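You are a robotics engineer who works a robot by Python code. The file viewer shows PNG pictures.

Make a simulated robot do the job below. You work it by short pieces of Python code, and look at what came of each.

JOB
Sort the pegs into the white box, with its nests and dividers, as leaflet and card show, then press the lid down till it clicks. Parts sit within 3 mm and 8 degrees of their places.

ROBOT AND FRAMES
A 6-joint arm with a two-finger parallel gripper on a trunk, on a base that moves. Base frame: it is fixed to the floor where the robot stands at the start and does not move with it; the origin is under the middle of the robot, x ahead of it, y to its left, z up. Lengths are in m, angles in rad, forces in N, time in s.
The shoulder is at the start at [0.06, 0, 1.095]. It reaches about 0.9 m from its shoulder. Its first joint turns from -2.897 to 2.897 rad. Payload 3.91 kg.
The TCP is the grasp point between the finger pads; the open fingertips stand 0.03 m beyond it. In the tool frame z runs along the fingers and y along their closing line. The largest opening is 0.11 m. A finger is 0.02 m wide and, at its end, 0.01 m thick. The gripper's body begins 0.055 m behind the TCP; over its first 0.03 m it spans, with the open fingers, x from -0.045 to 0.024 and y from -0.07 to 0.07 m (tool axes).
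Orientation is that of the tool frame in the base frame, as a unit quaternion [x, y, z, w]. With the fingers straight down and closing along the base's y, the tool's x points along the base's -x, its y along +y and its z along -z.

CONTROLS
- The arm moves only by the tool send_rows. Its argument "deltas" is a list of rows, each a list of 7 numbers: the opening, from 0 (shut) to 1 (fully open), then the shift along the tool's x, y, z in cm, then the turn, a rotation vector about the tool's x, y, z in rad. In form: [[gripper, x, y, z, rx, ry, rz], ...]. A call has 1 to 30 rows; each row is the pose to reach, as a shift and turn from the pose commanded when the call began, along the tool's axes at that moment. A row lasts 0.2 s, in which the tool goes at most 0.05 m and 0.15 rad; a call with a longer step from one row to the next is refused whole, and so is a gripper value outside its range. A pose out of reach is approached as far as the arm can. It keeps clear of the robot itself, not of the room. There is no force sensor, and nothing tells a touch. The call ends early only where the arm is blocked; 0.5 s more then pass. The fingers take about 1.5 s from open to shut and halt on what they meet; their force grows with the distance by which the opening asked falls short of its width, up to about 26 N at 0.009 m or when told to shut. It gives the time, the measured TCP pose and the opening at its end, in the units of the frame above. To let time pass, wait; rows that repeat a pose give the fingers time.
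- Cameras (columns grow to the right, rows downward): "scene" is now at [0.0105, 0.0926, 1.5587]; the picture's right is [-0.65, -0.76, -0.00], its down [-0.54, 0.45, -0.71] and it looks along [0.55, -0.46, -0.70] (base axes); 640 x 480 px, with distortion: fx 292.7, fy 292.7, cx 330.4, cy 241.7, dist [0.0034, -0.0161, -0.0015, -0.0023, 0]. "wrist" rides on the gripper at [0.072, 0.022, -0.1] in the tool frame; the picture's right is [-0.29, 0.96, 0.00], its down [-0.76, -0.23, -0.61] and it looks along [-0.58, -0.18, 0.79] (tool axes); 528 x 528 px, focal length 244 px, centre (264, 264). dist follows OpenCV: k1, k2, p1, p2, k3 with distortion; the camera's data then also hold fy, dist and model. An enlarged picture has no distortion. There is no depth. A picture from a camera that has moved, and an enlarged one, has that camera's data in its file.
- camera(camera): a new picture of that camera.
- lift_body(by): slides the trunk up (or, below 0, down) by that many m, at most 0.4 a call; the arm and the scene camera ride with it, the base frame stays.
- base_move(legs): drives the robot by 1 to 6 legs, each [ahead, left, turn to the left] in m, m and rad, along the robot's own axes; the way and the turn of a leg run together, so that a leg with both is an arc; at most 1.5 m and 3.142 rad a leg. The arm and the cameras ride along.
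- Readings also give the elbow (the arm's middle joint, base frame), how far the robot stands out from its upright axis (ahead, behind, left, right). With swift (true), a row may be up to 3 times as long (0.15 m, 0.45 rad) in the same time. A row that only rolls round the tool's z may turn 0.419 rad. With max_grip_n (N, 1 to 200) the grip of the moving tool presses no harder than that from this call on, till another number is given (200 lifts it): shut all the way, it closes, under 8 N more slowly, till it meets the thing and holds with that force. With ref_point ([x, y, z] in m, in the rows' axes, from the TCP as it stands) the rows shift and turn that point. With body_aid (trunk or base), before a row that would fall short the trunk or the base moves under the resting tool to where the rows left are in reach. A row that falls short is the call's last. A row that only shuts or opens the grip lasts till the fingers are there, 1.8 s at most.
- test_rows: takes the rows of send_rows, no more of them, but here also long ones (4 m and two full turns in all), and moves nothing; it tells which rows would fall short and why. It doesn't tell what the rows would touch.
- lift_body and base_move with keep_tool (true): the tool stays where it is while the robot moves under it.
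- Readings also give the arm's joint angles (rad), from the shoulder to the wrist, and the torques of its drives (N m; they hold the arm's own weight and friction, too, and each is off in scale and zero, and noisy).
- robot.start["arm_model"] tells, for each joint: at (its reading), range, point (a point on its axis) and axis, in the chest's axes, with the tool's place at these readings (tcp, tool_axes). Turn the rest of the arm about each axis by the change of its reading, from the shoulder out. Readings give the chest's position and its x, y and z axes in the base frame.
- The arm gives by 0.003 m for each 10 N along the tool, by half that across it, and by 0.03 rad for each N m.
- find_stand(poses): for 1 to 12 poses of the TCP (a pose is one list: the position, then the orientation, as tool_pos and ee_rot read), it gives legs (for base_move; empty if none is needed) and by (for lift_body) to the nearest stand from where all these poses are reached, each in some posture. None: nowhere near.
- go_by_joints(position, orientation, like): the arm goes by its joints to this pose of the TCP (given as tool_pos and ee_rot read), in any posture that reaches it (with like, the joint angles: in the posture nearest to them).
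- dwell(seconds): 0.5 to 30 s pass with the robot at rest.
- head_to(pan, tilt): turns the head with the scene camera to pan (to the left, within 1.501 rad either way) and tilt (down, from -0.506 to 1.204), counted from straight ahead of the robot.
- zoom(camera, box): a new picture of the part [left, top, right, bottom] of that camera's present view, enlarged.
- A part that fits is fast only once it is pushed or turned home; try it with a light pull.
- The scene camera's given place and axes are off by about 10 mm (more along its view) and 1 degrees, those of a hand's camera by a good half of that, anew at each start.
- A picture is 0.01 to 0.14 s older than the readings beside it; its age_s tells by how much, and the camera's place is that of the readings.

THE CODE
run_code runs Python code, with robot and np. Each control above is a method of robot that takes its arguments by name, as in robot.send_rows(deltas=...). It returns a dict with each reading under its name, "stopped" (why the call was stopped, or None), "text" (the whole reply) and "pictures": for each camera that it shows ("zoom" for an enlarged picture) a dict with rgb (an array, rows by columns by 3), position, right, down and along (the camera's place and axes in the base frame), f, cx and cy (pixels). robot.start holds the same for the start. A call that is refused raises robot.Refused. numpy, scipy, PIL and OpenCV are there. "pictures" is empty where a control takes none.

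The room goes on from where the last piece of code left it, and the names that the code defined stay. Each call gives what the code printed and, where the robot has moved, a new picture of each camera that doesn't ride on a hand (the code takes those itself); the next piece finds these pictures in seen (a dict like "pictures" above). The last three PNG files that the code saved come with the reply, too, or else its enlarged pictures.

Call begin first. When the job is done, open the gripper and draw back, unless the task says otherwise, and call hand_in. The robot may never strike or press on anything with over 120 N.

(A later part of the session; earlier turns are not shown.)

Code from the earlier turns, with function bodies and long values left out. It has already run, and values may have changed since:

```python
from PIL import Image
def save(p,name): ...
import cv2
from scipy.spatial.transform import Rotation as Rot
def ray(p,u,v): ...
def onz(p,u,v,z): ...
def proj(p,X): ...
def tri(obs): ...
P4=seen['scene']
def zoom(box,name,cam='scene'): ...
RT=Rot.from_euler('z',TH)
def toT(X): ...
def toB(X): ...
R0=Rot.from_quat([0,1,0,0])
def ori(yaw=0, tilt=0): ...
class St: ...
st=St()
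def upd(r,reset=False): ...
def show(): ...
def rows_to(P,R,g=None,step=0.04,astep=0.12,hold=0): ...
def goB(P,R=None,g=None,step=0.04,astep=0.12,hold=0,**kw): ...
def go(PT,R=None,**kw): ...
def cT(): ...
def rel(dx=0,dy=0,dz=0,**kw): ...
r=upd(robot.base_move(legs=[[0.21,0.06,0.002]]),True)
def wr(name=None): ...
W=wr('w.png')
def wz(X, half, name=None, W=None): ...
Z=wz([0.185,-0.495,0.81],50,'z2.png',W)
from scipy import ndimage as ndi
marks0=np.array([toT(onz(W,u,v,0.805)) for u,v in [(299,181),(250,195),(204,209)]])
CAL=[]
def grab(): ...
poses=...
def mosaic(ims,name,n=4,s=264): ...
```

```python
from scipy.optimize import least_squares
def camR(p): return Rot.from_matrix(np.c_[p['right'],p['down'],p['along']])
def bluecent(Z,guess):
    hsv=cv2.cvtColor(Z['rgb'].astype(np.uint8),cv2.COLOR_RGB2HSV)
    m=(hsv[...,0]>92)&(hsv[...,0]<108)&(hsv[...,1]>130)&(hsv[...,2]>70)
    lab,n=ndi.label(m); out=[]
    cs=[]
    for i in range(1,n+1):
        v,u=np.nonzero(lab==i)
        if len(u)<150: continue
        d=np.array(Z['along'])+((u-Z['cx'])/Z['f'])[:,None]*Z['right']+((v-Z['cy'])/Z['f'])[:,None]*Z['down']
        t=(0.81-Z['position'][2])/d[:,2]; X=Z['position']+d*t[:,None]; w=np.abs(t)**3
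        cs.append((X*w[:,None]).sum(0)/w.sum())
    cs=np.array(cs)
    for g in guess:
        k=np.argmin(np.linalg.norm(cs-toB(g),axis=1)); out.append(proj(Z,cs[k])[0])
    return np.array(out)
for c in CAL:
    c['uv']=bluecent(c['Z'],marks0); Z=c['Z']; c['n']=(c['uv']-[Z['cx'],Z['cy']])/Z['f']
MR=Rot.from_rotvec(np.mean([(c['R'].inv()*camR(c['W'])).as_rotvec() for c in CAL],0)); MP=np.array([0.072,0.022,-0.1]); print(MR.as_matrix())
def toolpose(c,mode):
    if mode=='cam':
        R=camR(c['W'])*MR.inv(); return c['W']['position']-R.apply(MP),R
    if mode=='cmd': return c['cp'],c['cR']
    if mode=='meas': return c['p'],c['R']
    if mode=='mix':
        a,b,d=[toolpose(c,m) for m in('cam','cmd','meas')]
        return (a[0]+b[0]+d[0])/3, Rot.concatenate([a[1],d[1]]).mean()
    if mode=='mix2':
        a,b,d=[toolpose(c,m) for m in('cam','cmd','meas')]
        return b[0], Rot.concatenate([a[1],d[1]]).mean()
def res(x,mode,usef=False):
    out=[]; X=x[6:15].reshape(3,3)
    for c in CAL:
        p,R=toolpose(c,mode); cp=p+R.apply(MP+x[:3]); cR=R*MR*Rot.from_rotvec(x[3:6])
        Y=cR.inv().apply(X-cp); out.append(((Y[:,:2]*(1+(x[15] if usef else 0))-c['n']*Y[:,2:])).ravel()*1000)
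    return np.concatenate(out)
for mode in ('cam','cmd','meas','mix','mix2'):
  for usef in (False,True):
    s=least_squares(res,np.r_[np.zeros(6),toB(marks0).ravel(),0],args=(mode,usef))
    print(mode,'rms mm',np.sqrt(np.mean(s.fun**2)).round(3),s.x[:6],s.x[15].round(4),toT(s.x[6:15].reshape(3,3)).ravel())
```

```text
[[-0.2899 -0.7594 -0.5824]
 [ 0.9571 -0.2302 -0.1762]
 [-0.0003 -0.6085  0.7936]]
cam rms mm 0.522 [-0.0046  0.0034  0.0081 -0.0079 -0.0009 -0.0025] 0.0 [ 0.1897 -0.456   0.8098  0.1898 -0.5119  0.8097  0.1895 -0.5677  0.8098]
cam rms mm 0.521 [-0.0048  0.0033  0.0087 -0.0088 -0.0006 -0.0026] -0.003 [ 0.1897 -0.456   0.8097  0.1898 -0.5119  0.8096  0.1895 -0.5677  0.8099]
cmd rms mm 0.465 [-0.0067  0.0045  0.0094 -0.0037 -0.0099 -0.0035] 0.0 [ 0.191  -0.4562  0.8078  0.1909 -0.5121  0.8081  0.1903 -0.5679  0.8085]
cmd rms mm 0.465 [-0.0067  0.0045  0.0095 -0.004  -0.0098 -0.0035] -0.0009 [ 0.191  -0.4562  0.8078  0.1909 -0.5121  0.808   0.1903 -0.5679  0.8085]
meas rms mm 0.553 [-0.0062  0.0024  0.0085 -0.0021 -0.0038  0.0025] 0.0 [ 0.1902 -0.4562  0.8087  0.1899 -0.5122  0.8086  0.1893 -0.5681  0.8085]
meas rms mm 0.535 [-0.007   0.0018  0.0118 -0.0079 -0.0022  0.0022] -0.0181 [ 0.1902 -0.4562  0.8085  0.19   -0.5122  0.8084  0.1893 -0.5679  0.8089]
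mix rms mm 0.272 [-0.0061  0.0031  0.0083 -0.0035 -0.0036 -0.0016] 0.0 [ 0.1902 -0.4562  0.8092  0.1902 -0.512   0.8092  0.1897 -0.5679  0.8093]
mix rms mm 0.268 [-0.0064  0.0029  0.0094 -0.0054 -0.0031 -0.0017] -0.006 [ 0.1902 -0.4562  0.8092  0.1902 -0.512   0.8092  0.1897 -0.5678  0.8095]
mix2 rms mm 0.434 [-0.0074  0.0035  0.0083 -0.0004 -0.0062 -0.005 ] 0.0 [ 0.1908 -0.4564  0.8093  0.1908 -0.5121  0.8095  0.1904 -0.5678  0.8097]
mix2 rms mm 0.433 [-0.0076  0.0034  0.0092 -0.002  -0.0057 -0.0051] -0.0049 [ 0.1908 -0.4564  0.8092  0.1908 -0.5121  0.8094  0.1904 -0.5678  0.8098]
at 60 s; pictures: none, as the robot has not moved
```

```python
import time
s=least_squares(res,np.r_[np.zeros(6),toB(marks0).ravel(),0],args=('mix',False)); HE=s.x[:6].copy(); marks=toT(s.x[6:15].reshape(3,3))
CP=MP+HE[:3]; CR=MR*Rot.from_rotvec(HE[3:])
def fixp(p,tp,tR):
    q=dict(p); M=(tR*CR).as_matrix(); q['position']=tp+tR.apply(CP); q['right'],q['down'],q['along']=M.T; q['tp']=tp; q['tR']=tR; return q
def snap(name=None):
    W=wr(name); c={'W':W,'cp':st.cp.copy(),'cR':st.cR,'p':st.p.copy(),'R':st.R}
    tp,tR=toolpose(c,'mix'); st.W=fixp(W,tp,tR); return st.W
def zm(pts,margin=15,name=None,minh=44):
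    W=st.W; uv=proj(W,toB(np.atleast_2d(pts))); c=(uv.min(0)+uv.max(0))/2; h=int(min(264,max(minh,(uv.max(0)-uv.min(0)).max()/2+margin)))
    c=np.clip(c,h,528-h).astype(int)
    Z=robot.zoom(camera='wrist',box=[int(c[0]-h),int(c[1]-h),int(c[0]+h),int(c[1]+h)])['pictures']['zoom']
    if name: save(Z,name)
    return fixp(Z,W['tp'],W['tR'])
def ortho(p,c,half,z,res=None,grid=0.01,name=None,n=700):
    # top view: up = +X, left = +Y
    hx,hy=(half,half) if np.isscalar(half) else half
    res=res or 2*max(hx,hy)/n
    xs=c[0]+hx-(np.arange(int(2*hx/res))+.5)*res; ys=c[1]+hy-(np.arange(int(2*hy/res))+.5)*res
    XX,YY=np.meshgrid(xs,ys,indexing='ij'); P=np.c_[XX.ravel(),YY.ravel(),np.full(XX.size,z)]
    uv=proj(p,toB(P)).astype(np.float32)
    im=cv2.remap(p['rgb'].astype(np.uint8),uv[:,0].reshape(XX.shape),uv[:,1].reshape(XX.shape),cv2.INTER_LINEAR)
    if grid:
        for x in np.arange(np.ceil(xs[-1]/grid),np.floor(xs[0]/grid)+1)*grid:
            i=int(round((xs[0]-x)/res)); cv2.line(im,(0,i),(8,i),(255,0,255),1)
            if round(x/grid)%2==0: cv2.putText(im,'%d'%round(x*1000),(10,i+4),0,0.4,(255,0,255),1)
            for y in np.arange(np.ceil(ys[-1]/grid),np.floor(ys[0]/grid)+1)*grid:
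                j=int(round((ys[0]-y)/res)); im[max(i-1,0):i+1,max(j-1,0):j+1]=(255,0,255)
        for y in np.arange(np.ceil(ys[-1]/grid),np.floor(ys[0]/grid)+1)*grid:
            j=int(round((ys[0]-y)/res)); cv2.line(im,(j,0),(j,8),(255,0,255),1)
            if round(y/grid)%2==0: cv2.putText(im,'%d'%round(y*1000),(j-16,20),0,0.4,(255,0,255),1)
    if name: Image.fromarray(im).save(name)
    return im
def box8(c,hx,hy,z0=0.8,z1=0.83): return np.array([[c[0]+a*hx,c[1]+b*hy,z] for a in(-1,1) for b in(-1,1) for z in(z0,z1)])
go([0.22,-0.512,1.05],ori(),hold=1); snap('w.png')
ZA=zm(box8([0.19,-0.512],0.14,0.1),name='z1.png'); ZAn=zm(box8([0.045,-0.53],0.03,0.12))
ortho(ZA,[0.19,-0.512],(0.14,0.11),0.817,name='o1.png',n=900); None
```

```text
at 61 s; pictures: scene, w.png, z1.png, o1.png
```

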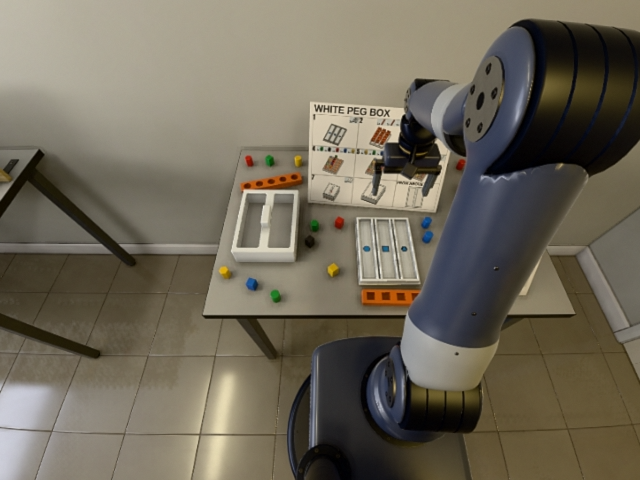

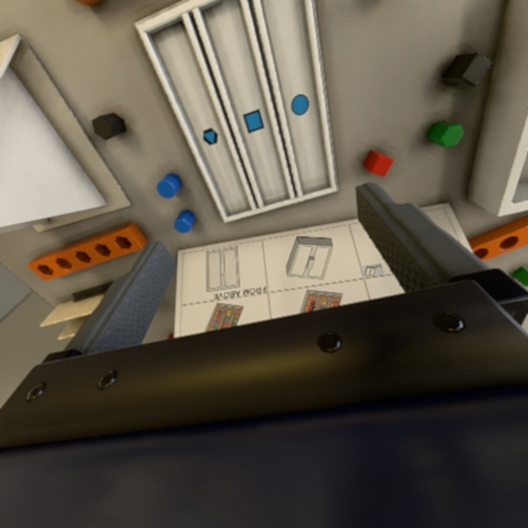

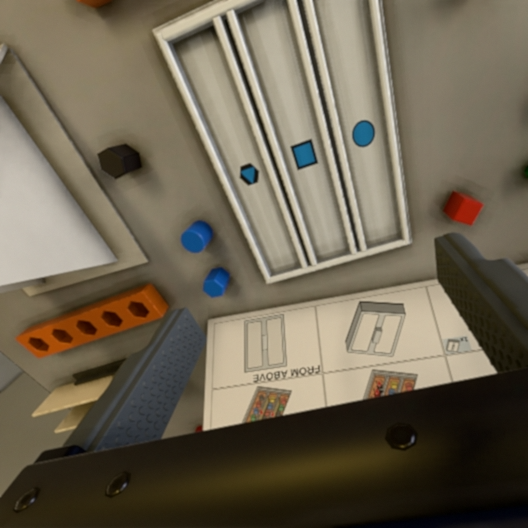

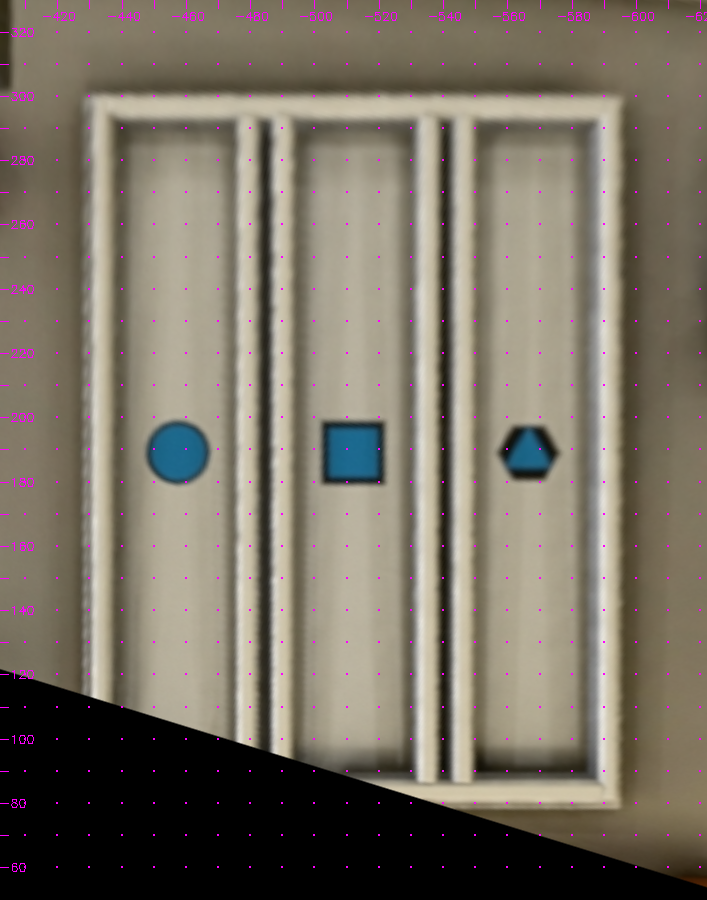

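```python
def hi(pts=None,k=4,margin=8,name=None):
    W=st.W; t=528//k
    if pts is None: lo=np.array([0,0]); hi_=np.array([527,400])
    else:
        uv=proj(W,toB(np.atleast_2d(pts))); lo=np.clip(uv.min(0)-margin,0,527); hi_=np.clip(uv.max(0)+margin,0,527)
    n=np.minimum(np.ceil((hi_-lo+1)/t).astype(int),k); c=(lo+hi_)/2
    o=np.clip(np.round(c-n*t/2),0,528-n*t).astype(int)
    im=np.zeros((n[1]*528,n[0]*528,3),np.uint8)
    for j in range(n[1]):
        for i in range(n[0]):
            b=[int(o[0]+i*t),int(o[1]+j*t),int(o[0]+(i+1)*t),int(o[1]+(j+1)*t)]
            im[j*528:(j+1)*528,i*528:(i+1)*528]=robot.zoom(camera='wrist',box=b)['pictures']['zoom']['rgb']
    q=dict(W); q['rgb']=im; q['f']=244.*k; q['cx']=(264-o[0])*k; q['cy']=(264-o[1])*k
    if name: save(q,name)
    return q
t0=time.time()
go([0.12,-0.512,1.0],ori(),hold=1); snap(); H1=hi(k=3,name='h1.png')
go([0.17,-0.42,0.95],ori(-85),hold=1); snap(); H2=hi(k=3,name='h2.png')
print(time.time()-t0)
```

```text
15.788779735565186
at 65 s; pictures: scene, h1.png, h2.png
```

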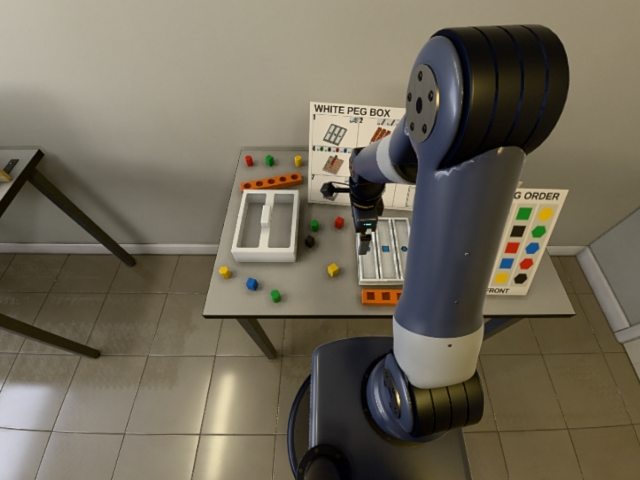

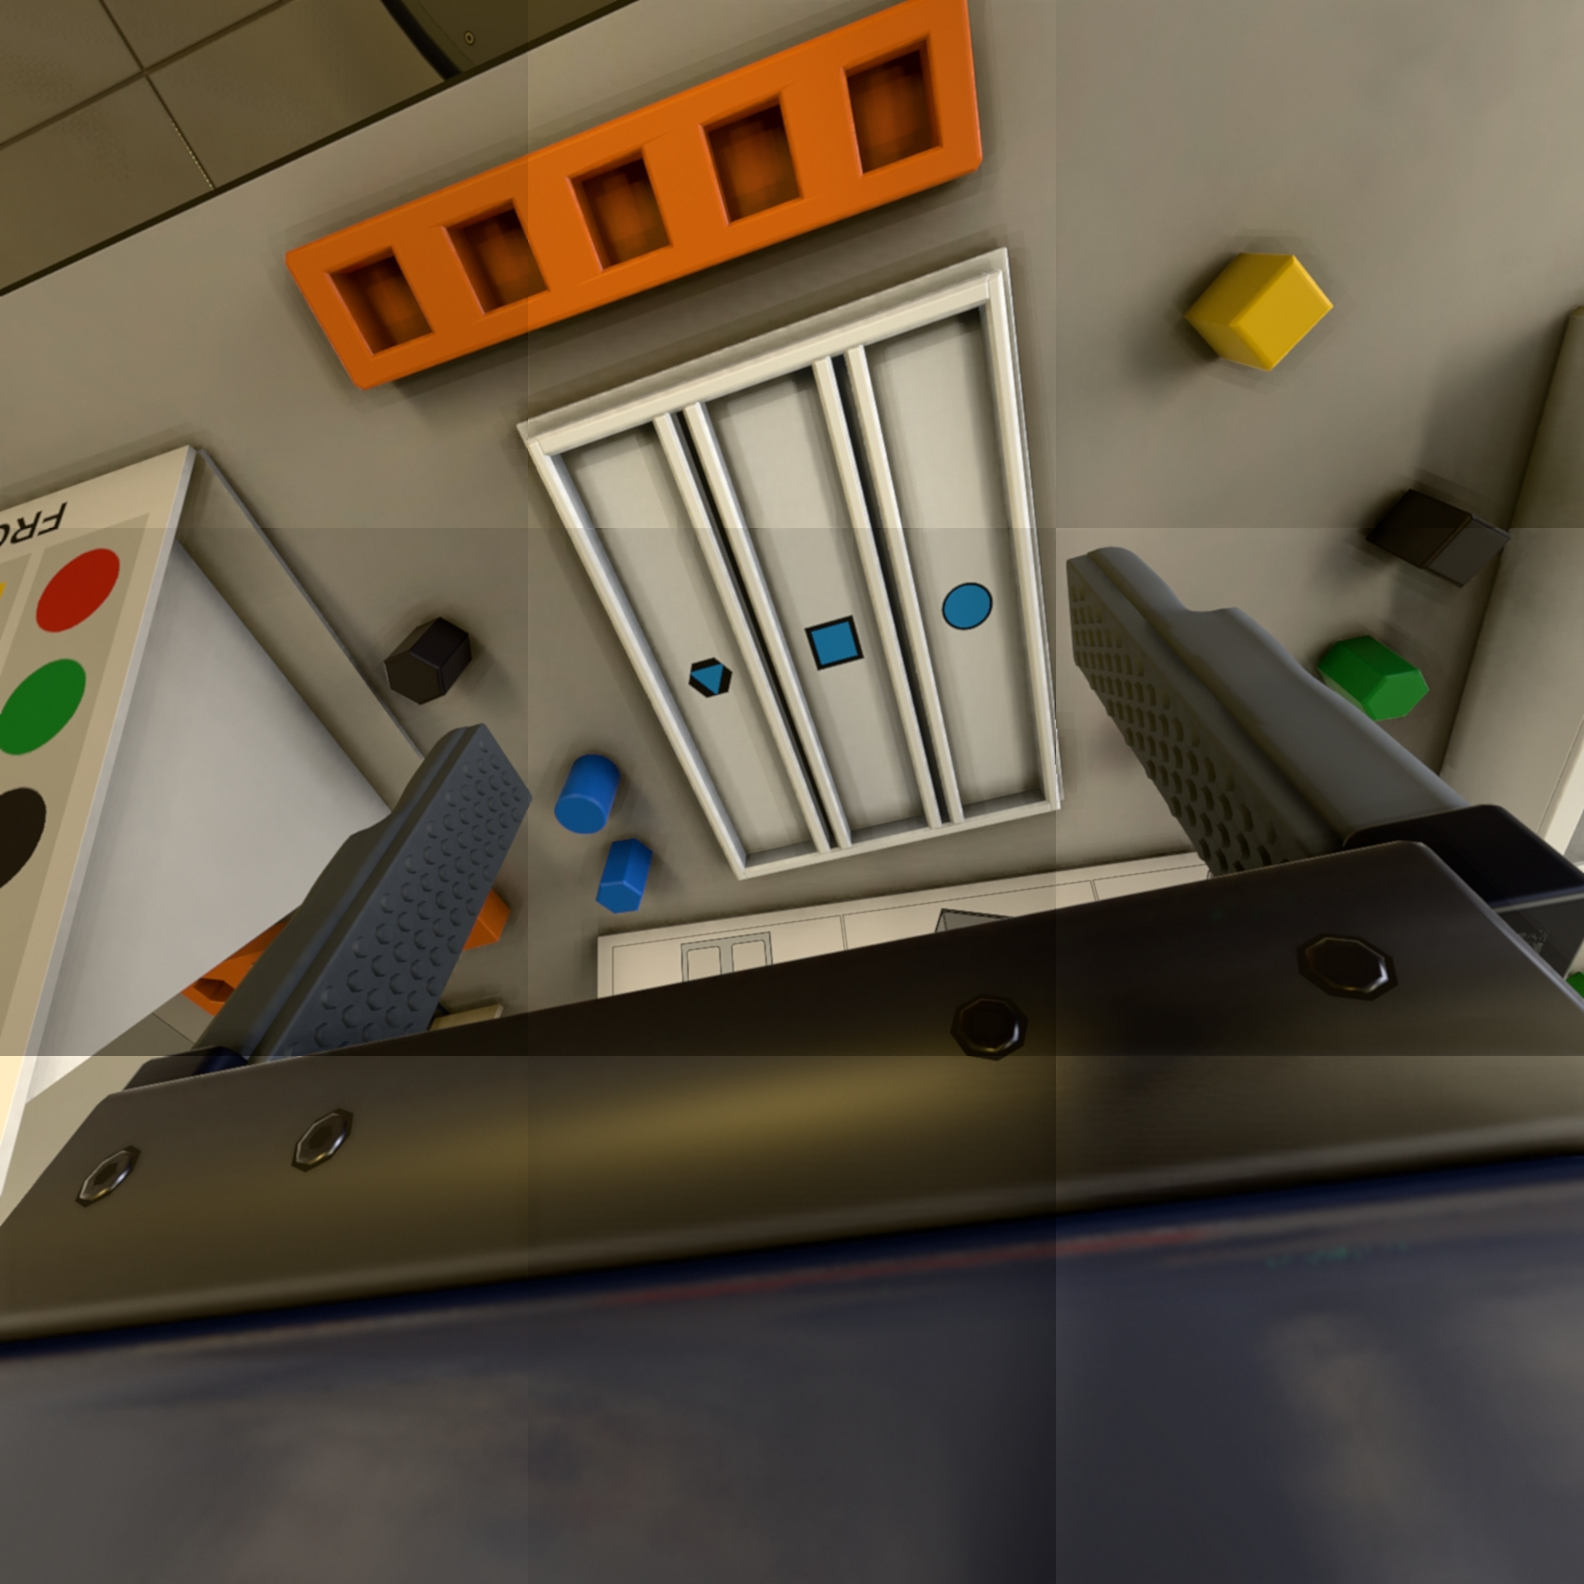

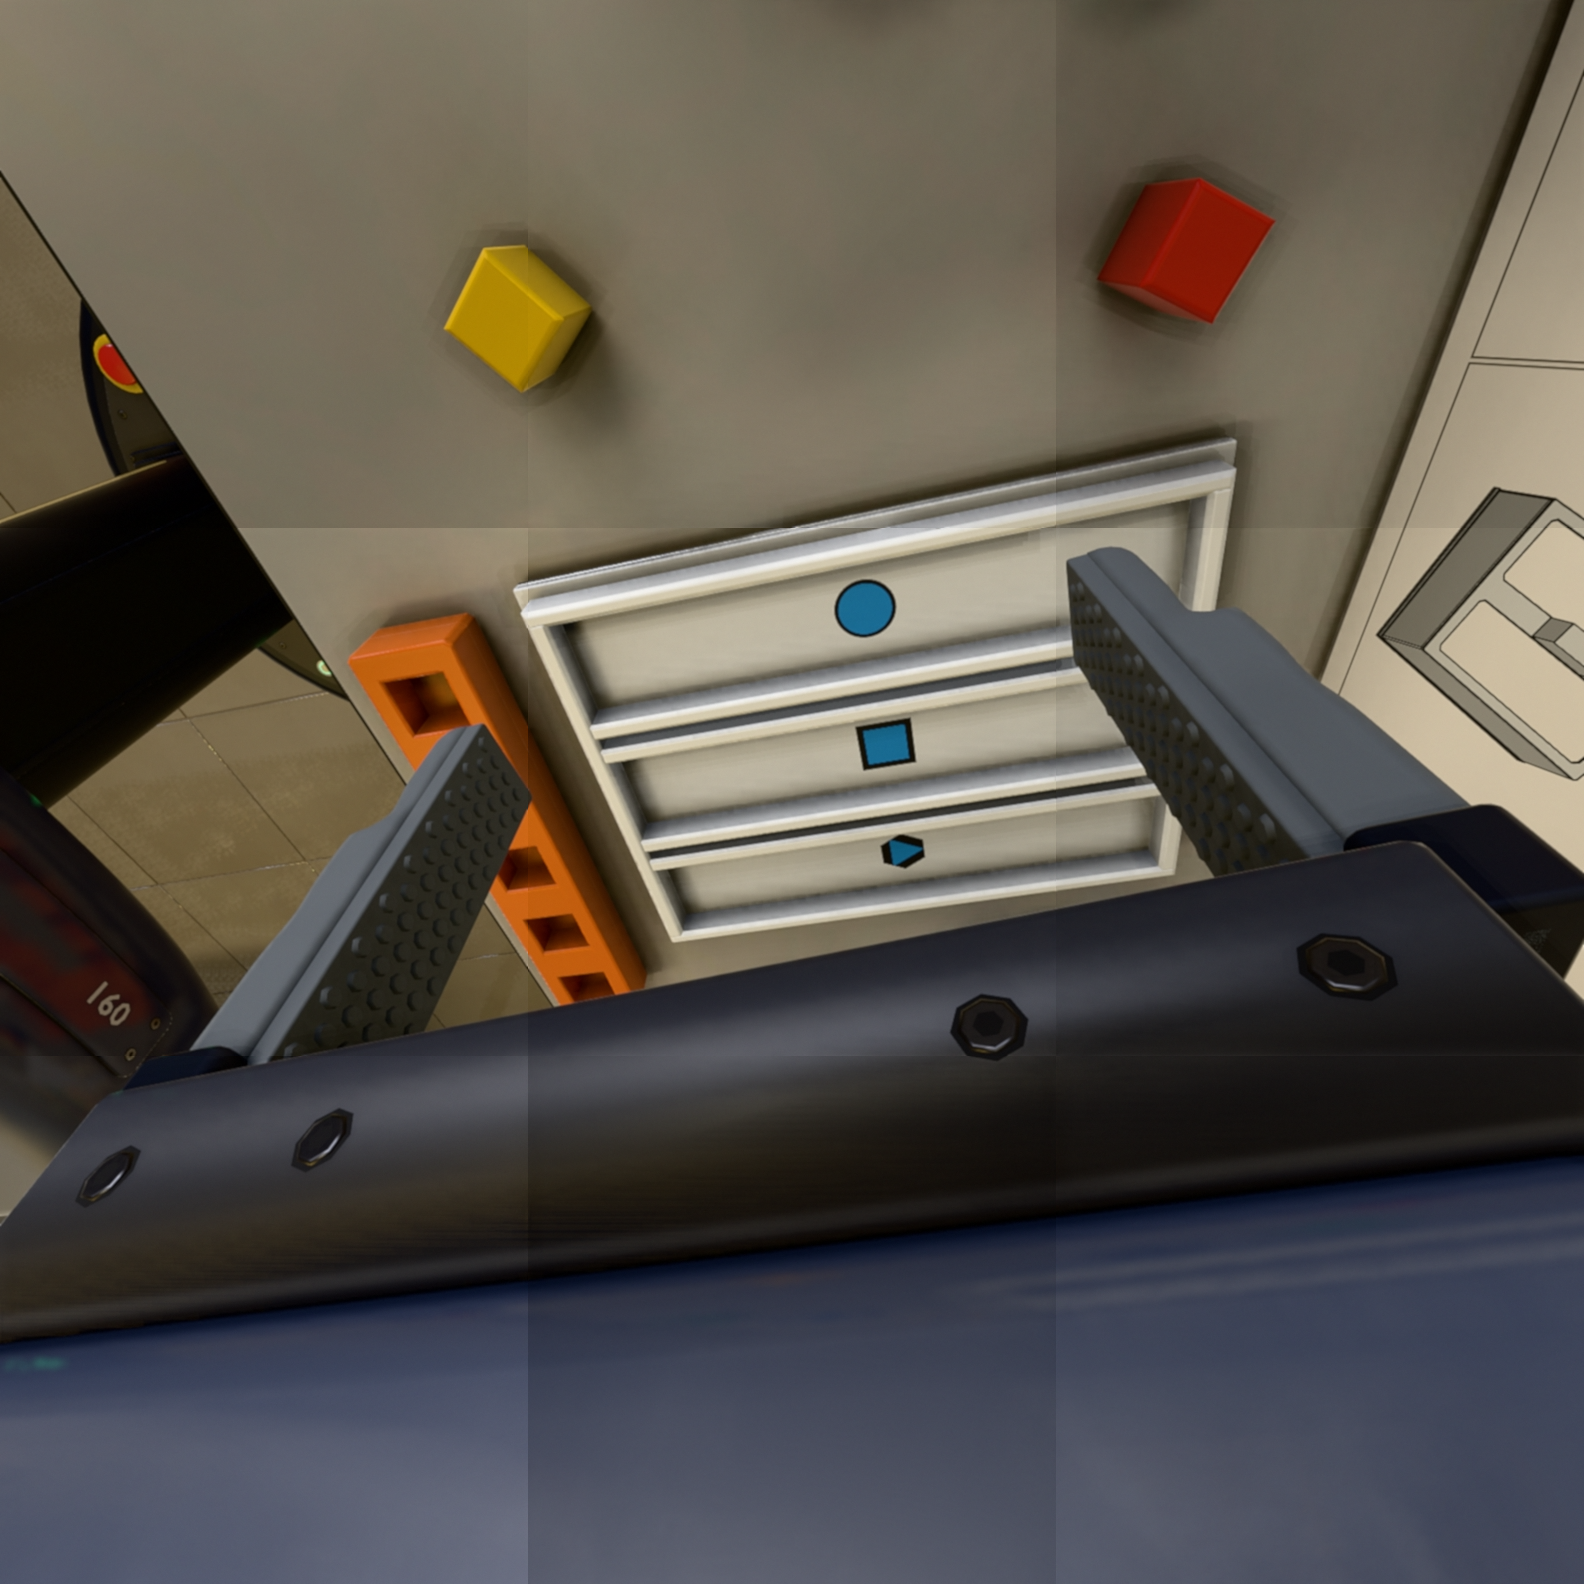

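```python
def T3(*obs):
    X,e=tri(obs); return toT(X).round(4),np.abs(e).max()
print('hole corner',T3((H1,942,146),(H2,446,671)),T3((H1,930,35),(H2,381,682)))
print('nest corner',T3((H1,982,158),(H2,455,640)))
print('nest bottom corner',T3((H1,977,170),(H2,469,613)))
print('flange',T3((H1,1006,248),(H2,514,588)),T3((H1,1062,800),(H2,1235,440)))
print('rim',T3((H1,993,280),(H2,530,618)),T3((H1,741,877),(H2,1172,873)),T3((H1,533,443),(H2,676,938)))
print('rib end',T3((H1,855,348),(H2,595,730)),T3((H1,822,360),(H2,606,757)),T3((H1,693,405),(H2,645,843)),T3((H1,662,416),(H2,655,864)))
yA=[(1229,320),(1293,255),(1333,305),(1269,370)]; yB=[(444,328),(488,250),(563,318),(524,391)]
for a in yA:
    print(min([T3((H1,*a),(H2,*b)) for b in yB],key=lambda t:t[1]+abs(t[0][2]-0.84)*1000))
print('yel bottom',T3((H1,1186,317),(H2,591,309)),T3((H1,1186,317),(H2,524,391)))
print('table edge',[toT(onz(H1,u,v,z)) for z in (0.8,0.805) for u,v in[(0,294),(634,0)]],[toT(onz(H2,u,v,z)) for z in (0.8,0.805) for u,v in[(0,175),(345,695)]])
a=ortho(H1,[0.15,-0.512],(0.16,0.13),0.83,n=800); b=ortho(H1,[0.11,-0.46],(0.04,0.04),0.818,n=400,grid=0.005); c=ortho(H2,[0.11,-0.46],(0.04,0.04),0.818,n=400,grid=0.005)
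Image.fromarray(np.hstack([a[:800],np.vstack([b,c])[:a.shape[0]]])).save('o.png')
```

```text
hole corner (array([ 0.0488, -0.4437,  0.8218]), np.float64(2.8)) (array([ 0.0263, -0.4428,  0.8231]), np.float64(1.1))
nest corner (array([ 0.0553, -0.4338,  0.8198]), np.float64(7.0))
nest bottom corner (array([ 0.0568, -0.4318,  0.8049]), np.float64(2.4))
flange (array([ 0.0776, -0.4261,  0.8076]), np.float64(0.4)) (array([ 0.3041, -0.4269,  0.8088]), np.float64(0.7))
rim (array([ 0.0834, -0.4332,  0.8184]), np.float64(0.4)) (array([ 0.2974, -0.5907,  0.8215]), np.float64(1.6)) (array([ 0.0834, -0.5906,  0.8197]), np.float64(1.8))
rib end (array([ 0.0885, -0.478 ,  0.819 ]), np.float64(0.8)) (array([ 0.0885, -0.4891,  0.8203]), np.float64(1.5)) (array([ 0.0884, -0.5336,  0.8192]), np.float64(0.7)) (array([ 0.0887, -0.545 ,  0.8196]), np.float64(1.7))
(array([ 0.1133, -0.3699,  0.8305]), np.float64(3.3))
(array([ 0.1012, -0.3536,  0.8323]), np.float64(0.7))
(array([ 0.1179, -0.3413,  0.8317]), np.float64(3.2))
(array([ 0.1301, -0.3576,  0.8319]), np.float64(1.0))
yel bottom (array([ 0.1215, -0.3582,  0.7705]), np.float64(3.9)) (array([ 0.11  , -0.3735,  0.8152]), np.float64(7.8))
table edge [array([-0.0073, -0.7436,  0.8   ]), array([-0.0069, -0.515 ,  0.8   ]), array([-0.0062, -0.7392,  0.805 ]), array([-0.0058, -0.5146,  0.805 ])] [array([-0.0064, -0.3008,  0.8   ]), array([-0.0073, -0.4549,  0.8   ]), array([-0.0023, -0.3019,  0.805 ]), array([-0.0032, -0.4528,  0.805 ])]
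at 65 s; pictures: o.png
```

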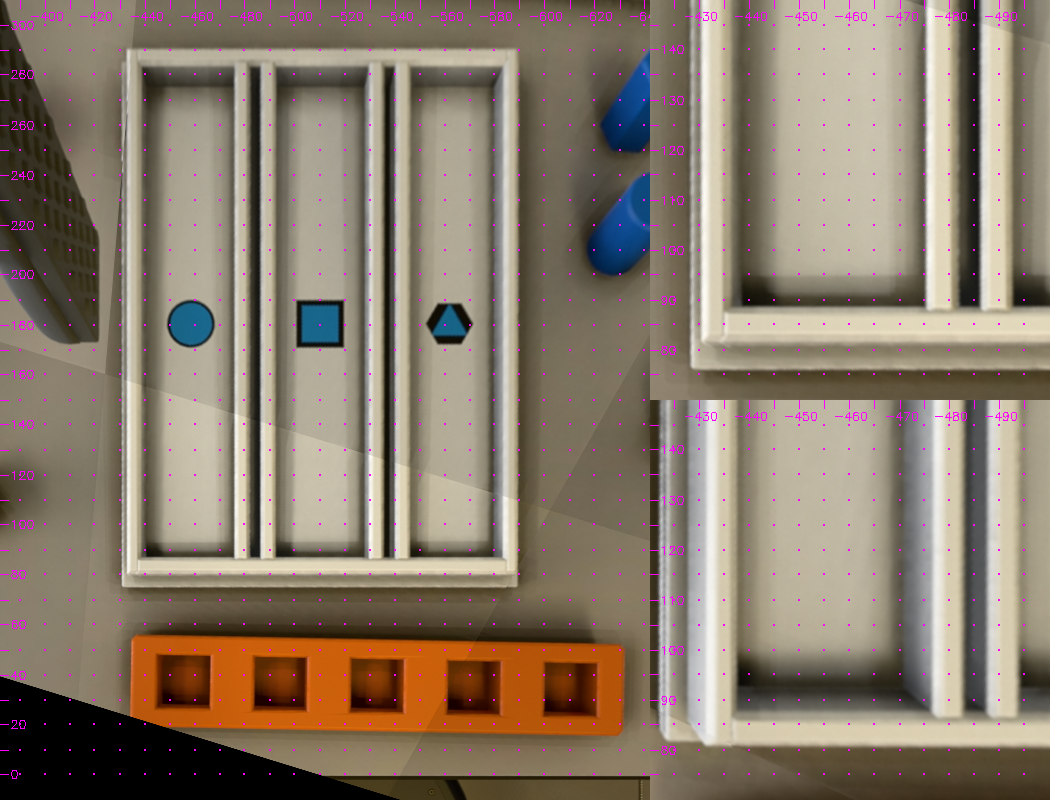

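```python
go([0.17,-0.35,1.1],ori(0)); go([0.22,-0.16,1.1],ori(0),hold=1); show(); snap(); H3=hi(k=2,name='h1.png')
robot.head_to(pan=-0.3,tilt=1.0)
S5=robot.camera(camera='scene')['pictures']['scene']
uv=proj(S5,toB([0.3,-0.78,0.85]))[0]; print(uv)
Z5=zoom([int(uv[0]-130),int(uv[1]-100),int(uv[0]+130),int(uv[1]+95)],'z1.png')
```

```text
T [ 0.2191 -0.1605  1.1005] ypr [-0.02 -0.11 -0.04] cmd-meas mm [ 0.9  0.5 -0.5] open 0.1099 q [-0.646  0.693  0.     1.056 -0.002  1.393  0.644] stop None
[406.8711 185.7846]
at 71 s; pictures: scene, h1.png, z1.png
```

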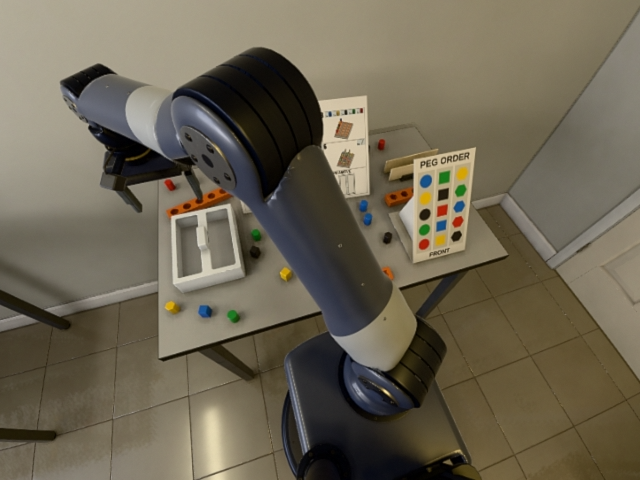

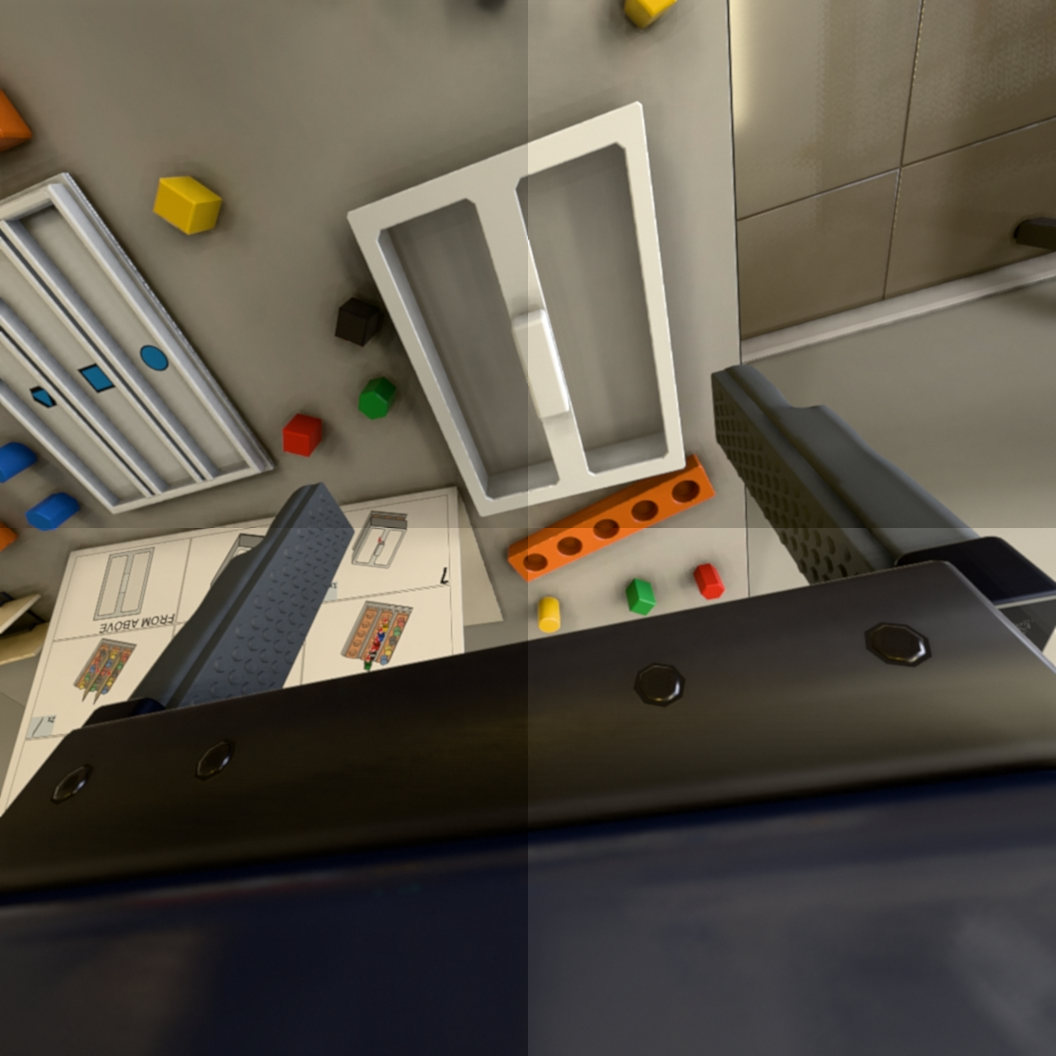

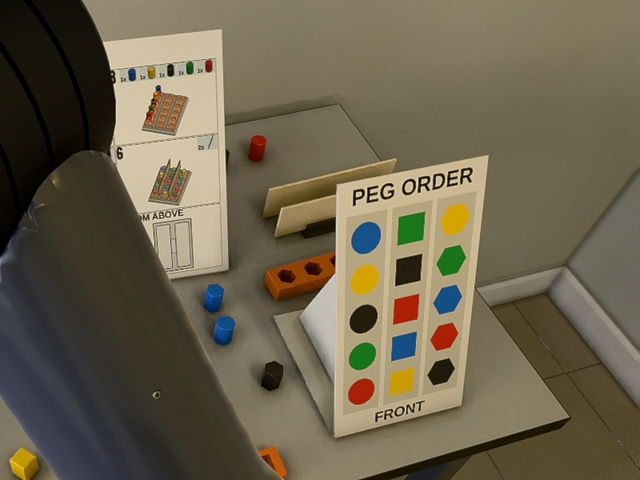

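```python
go([0.2,-0.3,1.22],ori(0)); go([0.25,-0.62,1.22],ori(-70),hold=1); show(); snap(); H4=hi(k=2); 
go([0.3,-0.78,1.2],ori(0),hold=1); show(); snap(); H5=hi(k=2)
Image.fromarray(H4['rgb'][:760]).save('h1.png'); Image.fromarray(H5['rgb'][:760]).save('h2.png')
print(toT(onz(P4,557,288,0)),toT(onz(P4,600,335,0)))
```

```text
T [ 0.2501 -0.6207  1.2189] ypr [-69.91   0.33  -0.08] cmd-meas mm [-0.1  0.7  1.1] open 0.1099 q [0.291 0.482 0.    1.021 0.003 1.642 0.929] stop None
T [ 0.2998 -0.7807  1.2012] ypr [0.08 0.24 0.34] cmd-meas mm [ 0.2  0.7 -1.2] open 0.1099 q [ 0.531  0.857  0.     0.476  0.003  1.813 -0.529] stop None
[ 0.6404 -1.8635 -0.    ] [ 0.3108 -1.9428  0.    ]
at 78 s; pictures: scene, h1.png, h2.png
```

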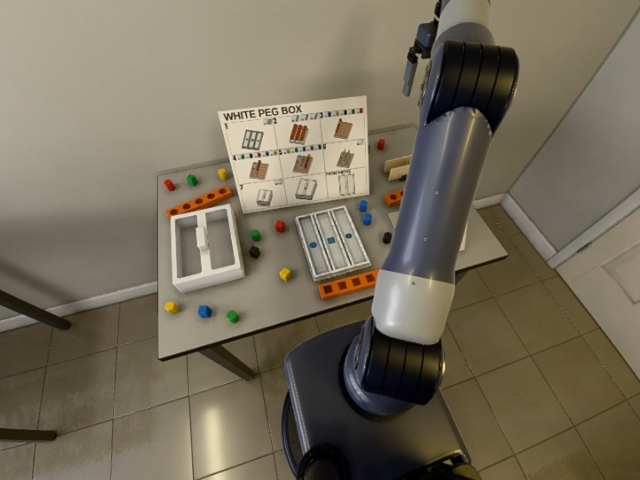

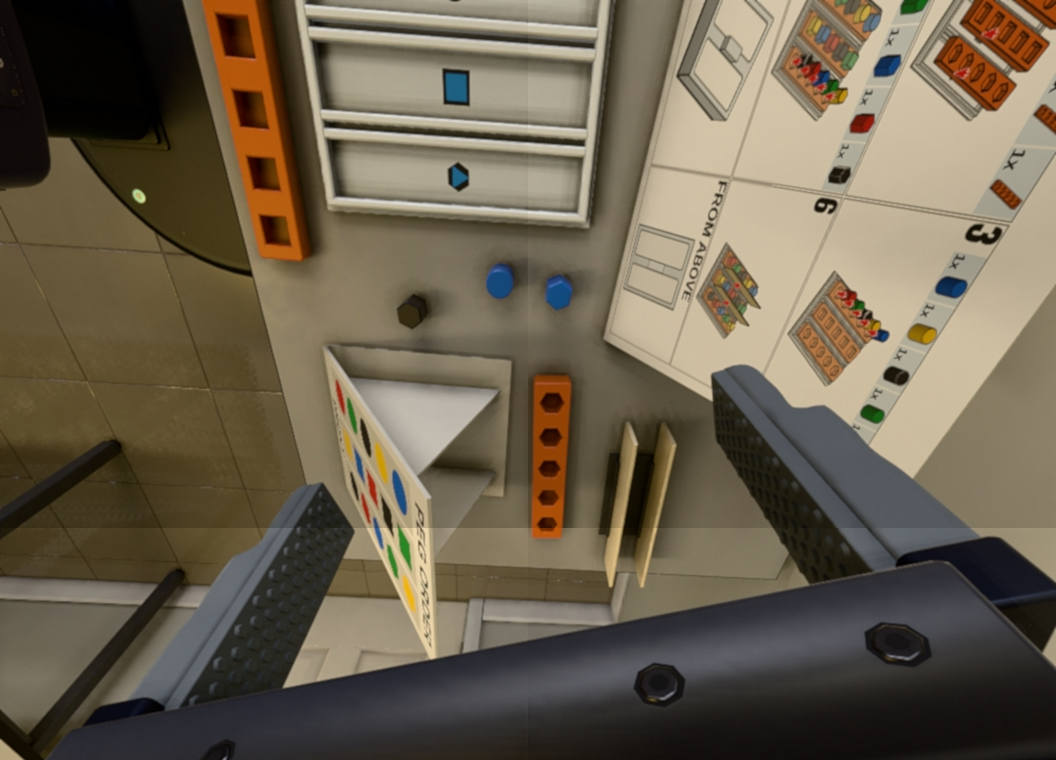

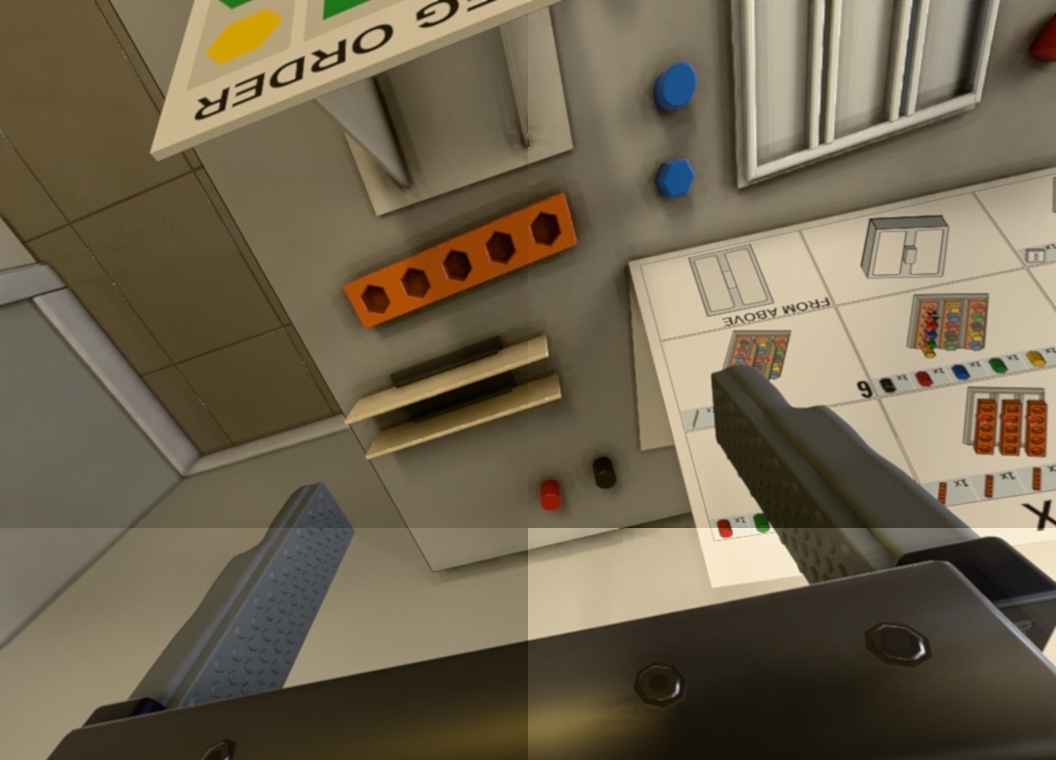

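```python
print('card top right',T3((H4,434,655),(H5,153,155)))
ct=T3((H4,434,655),(H5,153,155))[0]
print('card top left',toT(onz(H4,428,497,ct[2])),'foot left',toT(onz(H4,323,346,0.805)))
print('card base',T3((H4,511,360),(H5,572,148)),T3((H4,502,496),(H5,379,214)))
print('leaflet foot right',T3((H4,604,340),(H5,628,262)),'top right',toT(onz(H5,711,587,1.06)))
print('leaflet foot left',toT(onz(H3,458,487,0.805)), 'base',toT(onz(H3,503,621,0.802)),toT(onz(H5,642,449,0.802)))
print('div1 top',T3((H4,636,440),(H5,548,356)),T3((H4,612,585),(H5,346,422)))
print('div2 top',T3((H4,675,441),(H5,560,398)),T3((H4,642,586),(H5,366,457)))
print('div1 bottom',T3((H4,628,421),(H5,545,336)),'div2 bottom',T3((H4,665,422),(H5,557,375)))
print('hex nest holes',toT(onz(H5,546,229,0.822)),toT(onz(H5,375,299,0.822)),T3((H4,552,402),(H5,546,229)))
print('black, red round',toT(onz(H5,604,480,0.832)),toT(onz(H5,550,503,0.832)))
print('table corner',toT(onz(H5,433,571,0.8)))
print('lid',[toT(onz(H3,*uv,0.86)) for uv in [(348,215),(641,102),(685,468),(480,516)]])
print('round nest',toT(onz(H3,686,490,0.822)),toT(onz(H3,535,563,0.822)))
print('far pegs',[toT(onz(H3,*uv,0.832)) for uv in [(549,622),(642,606),(712,591)]])
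print(st.r['text'])
```

```text
card top right (array([ 0.1876, -0.9042,  1.0384]), np.float64(3.8))
card top left [ 0.1925 -0.7366  1.0384] foot left [ 0.048  -0.7165  0.805 ]
card base (array([ 0.2395, -0.721 ,  0.801 ]), np.float64(0.3)) (array([ 0.2347, -0.8862,  0.809 ]), np.float64(0.2))
leaflet foot right (array([ 0.3314, -0.6931,  0.8082]), np.float64(0.9)) top right [ 0.4854 -0.7059  1.06  ]
leaflet foot left [ 0.3739 -0.2734  0.805 ] base [ 0.5668 -0.294   0.802 ] [ 0.522  -0.7091  0.802 ]
div1 top (array([ 0.3747, -0.7799,  0.8512]), np.float64(1.1)) (array([ 0.3798, -0.9835,  0.8557]), np.float64(1.2))
div2 top (array([ 0.4162, -0.7796,  0.8496]), np.float64(1.3)) (array([ 0.4194, -0.9837,  0.8551]), np.float64(0.6))
div1 bottom (array([ 0.3722, -0.7804,  0.8037]), np.float64(0.8)) div2 bottom (array([ 0.4133, -0.7791,  0.8035]), np.float64(1.2))
hex nest holes [ 0.2843 -0.7555  0.822 ] [ 0.2916 -0.916   0.822 ] (array([ 0.2846, -0.7556,  0.8219]), np.float64(0.4))
black, red round [ 0.5304 -0.758   0.832 ] [ 0.5428 -0.8231  0.832 ]
table corner [ 0.6261 -1.0096  0.8   ]
lid [array([ 0.1512, -0.2449,  0.86  ]), array([ 0.1512, -0.0761,  0.86  ]), array([ 0.3772, -0.0766,  0.86  ]), array([ 0.375 , -0.2469,  0.86  ])]
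round nest [ 0.4264 -0.0714  0.822 ] [ 0.472  -0.2267  0.822 ]
far pegs [array([ 0.5509, -0.234 ,  0.832 ]), array([ 0.5546, -0.1326,  0.832 ]), array([ 0.5529, -0.0599,  0.832 ])]
time: 77.9
tool_pos: [0.8996, -0.7622, 1.2012]
ee_rot: [-0.362, 0.932, 0.002, -0.003]
opening: 0.1099
joint angles: [0.531, 0.857, 0.0, 0.476, 0.003, 1.813, -0.529]
joint torques: [-2.06, -19.7, 0.96, -6.14, -0.17, -0.23, -0.05]
elbow: [0.5721, -0.831, 1.3577]
joints allow a turn about the tool's z of: [3.491, -2.443]
trunk travel left (down, up): [-0.535, 0.055]
robot x, y, heading: [0.2799, -0.9272, 0.742]
stands out: [0.623, 0.296, 0.296, 0.367]
chest position: [0.2801, -0.9255, 1.0951]
chest axes: [[0.7386, 0.6741, -0.0009], [-0.6741, 0.7386, 0.0003], [0.0009, 0.0004, 1.0]]
head pan, tilt: [-0.3, 1.0]
at 78 s; pictures: none, as the robot has not moved
```

```python
L1=np.linalg.norm(np.subtract([0.0751,-0.0856,0.3548],[0.0602,0.0004,0.0002])); L2=np.linalg.norm(np.subtract([0.1294,-0.4,0.2453],[0.0751,-0.0856,0.3548])); L3=0.205
print(L1,L2)
def skel(PT,R,base,zs=1.095):
    # base=(X,Y,heading) in table frame; returns shoulder, elbow, wrist (table frame)
    S=np.array([base[0]+0.06*np.cos(base[2]),base[1]+0.06*np.sin(base[2]),zs]); z=(RT.inv()*R).apply([0,0,1]); Wp=np.array(PT)-L3*z
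    d=Wp-S; D=np.linalg.norm(d)
    if D>L1+L2-0.002: return None
    a=(L1**2-L2**2+D*D)/(2*D); h=np.sqrt(L1**2-a*a); u=d/D; n=np.array([0,0,1.])-u*u[2]; n/=np.linalg.norm(n)
    return S,S+a*u+h*n,Wp
def baseT():
    c=toT(st.r['chest position']); ax=RT.inv().apply(st.r['chest axes'][0]); return np.array([c[0],c[1],np.arctan2(ax[1],ax[0])]),c[2]
b,zs=baseT(); print(skel(toT(st.p),st.R,b,zs),toT(st.r['elbow']))
go([0.2,-0.62,1.2],ori(0)); go([0.17,-0.56,1.0],ori(0),hold=1)
robot.head_to(pan=0,tilt=0.9); S6=robot.camera(camera='scene')['pictures']['scene']
uv=proj(S6,toB([0.17,-0.56,1.12]))[0]; Z6=zoom([int(uv[0]-100),int(uv[1]-75),int(uv[0]+100),int(uv[1]+75)],'z1.png')
go([0.17,-0.56,1.0],ori(-90),hold=1); Z7=zoom([int(uv[0]-100),int(uv[1]-75),int(uv[0]+100),int(uv[1]+75)],'z2.png')
print(proj(Z7,toB([[0.17,-0.56,1.0],[0.17,-0.56,1.055],[0.17,-0.56,1.1],[0.17,-0.56,1.205],[0.17,-0.61,1.205]])))
```

```text
0.36518374826927885 0.3373219530359683
(array([-0.2079, -0.4838,  1.0951]), array([ 0.0129, -0.6132,  1.3555]), array([ 0.3007, -0.7819,  1.4062])) [ 0.0115 -0.6108  1.3577]
[[270.2267 354.1225]
 [291.068  306.2834]
 [310.322  262.0877]
 [365.3159 135.8549]
 [453.6305 135.8876]]
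at 86 s; pictures: scene, z1.png, z2.png
```

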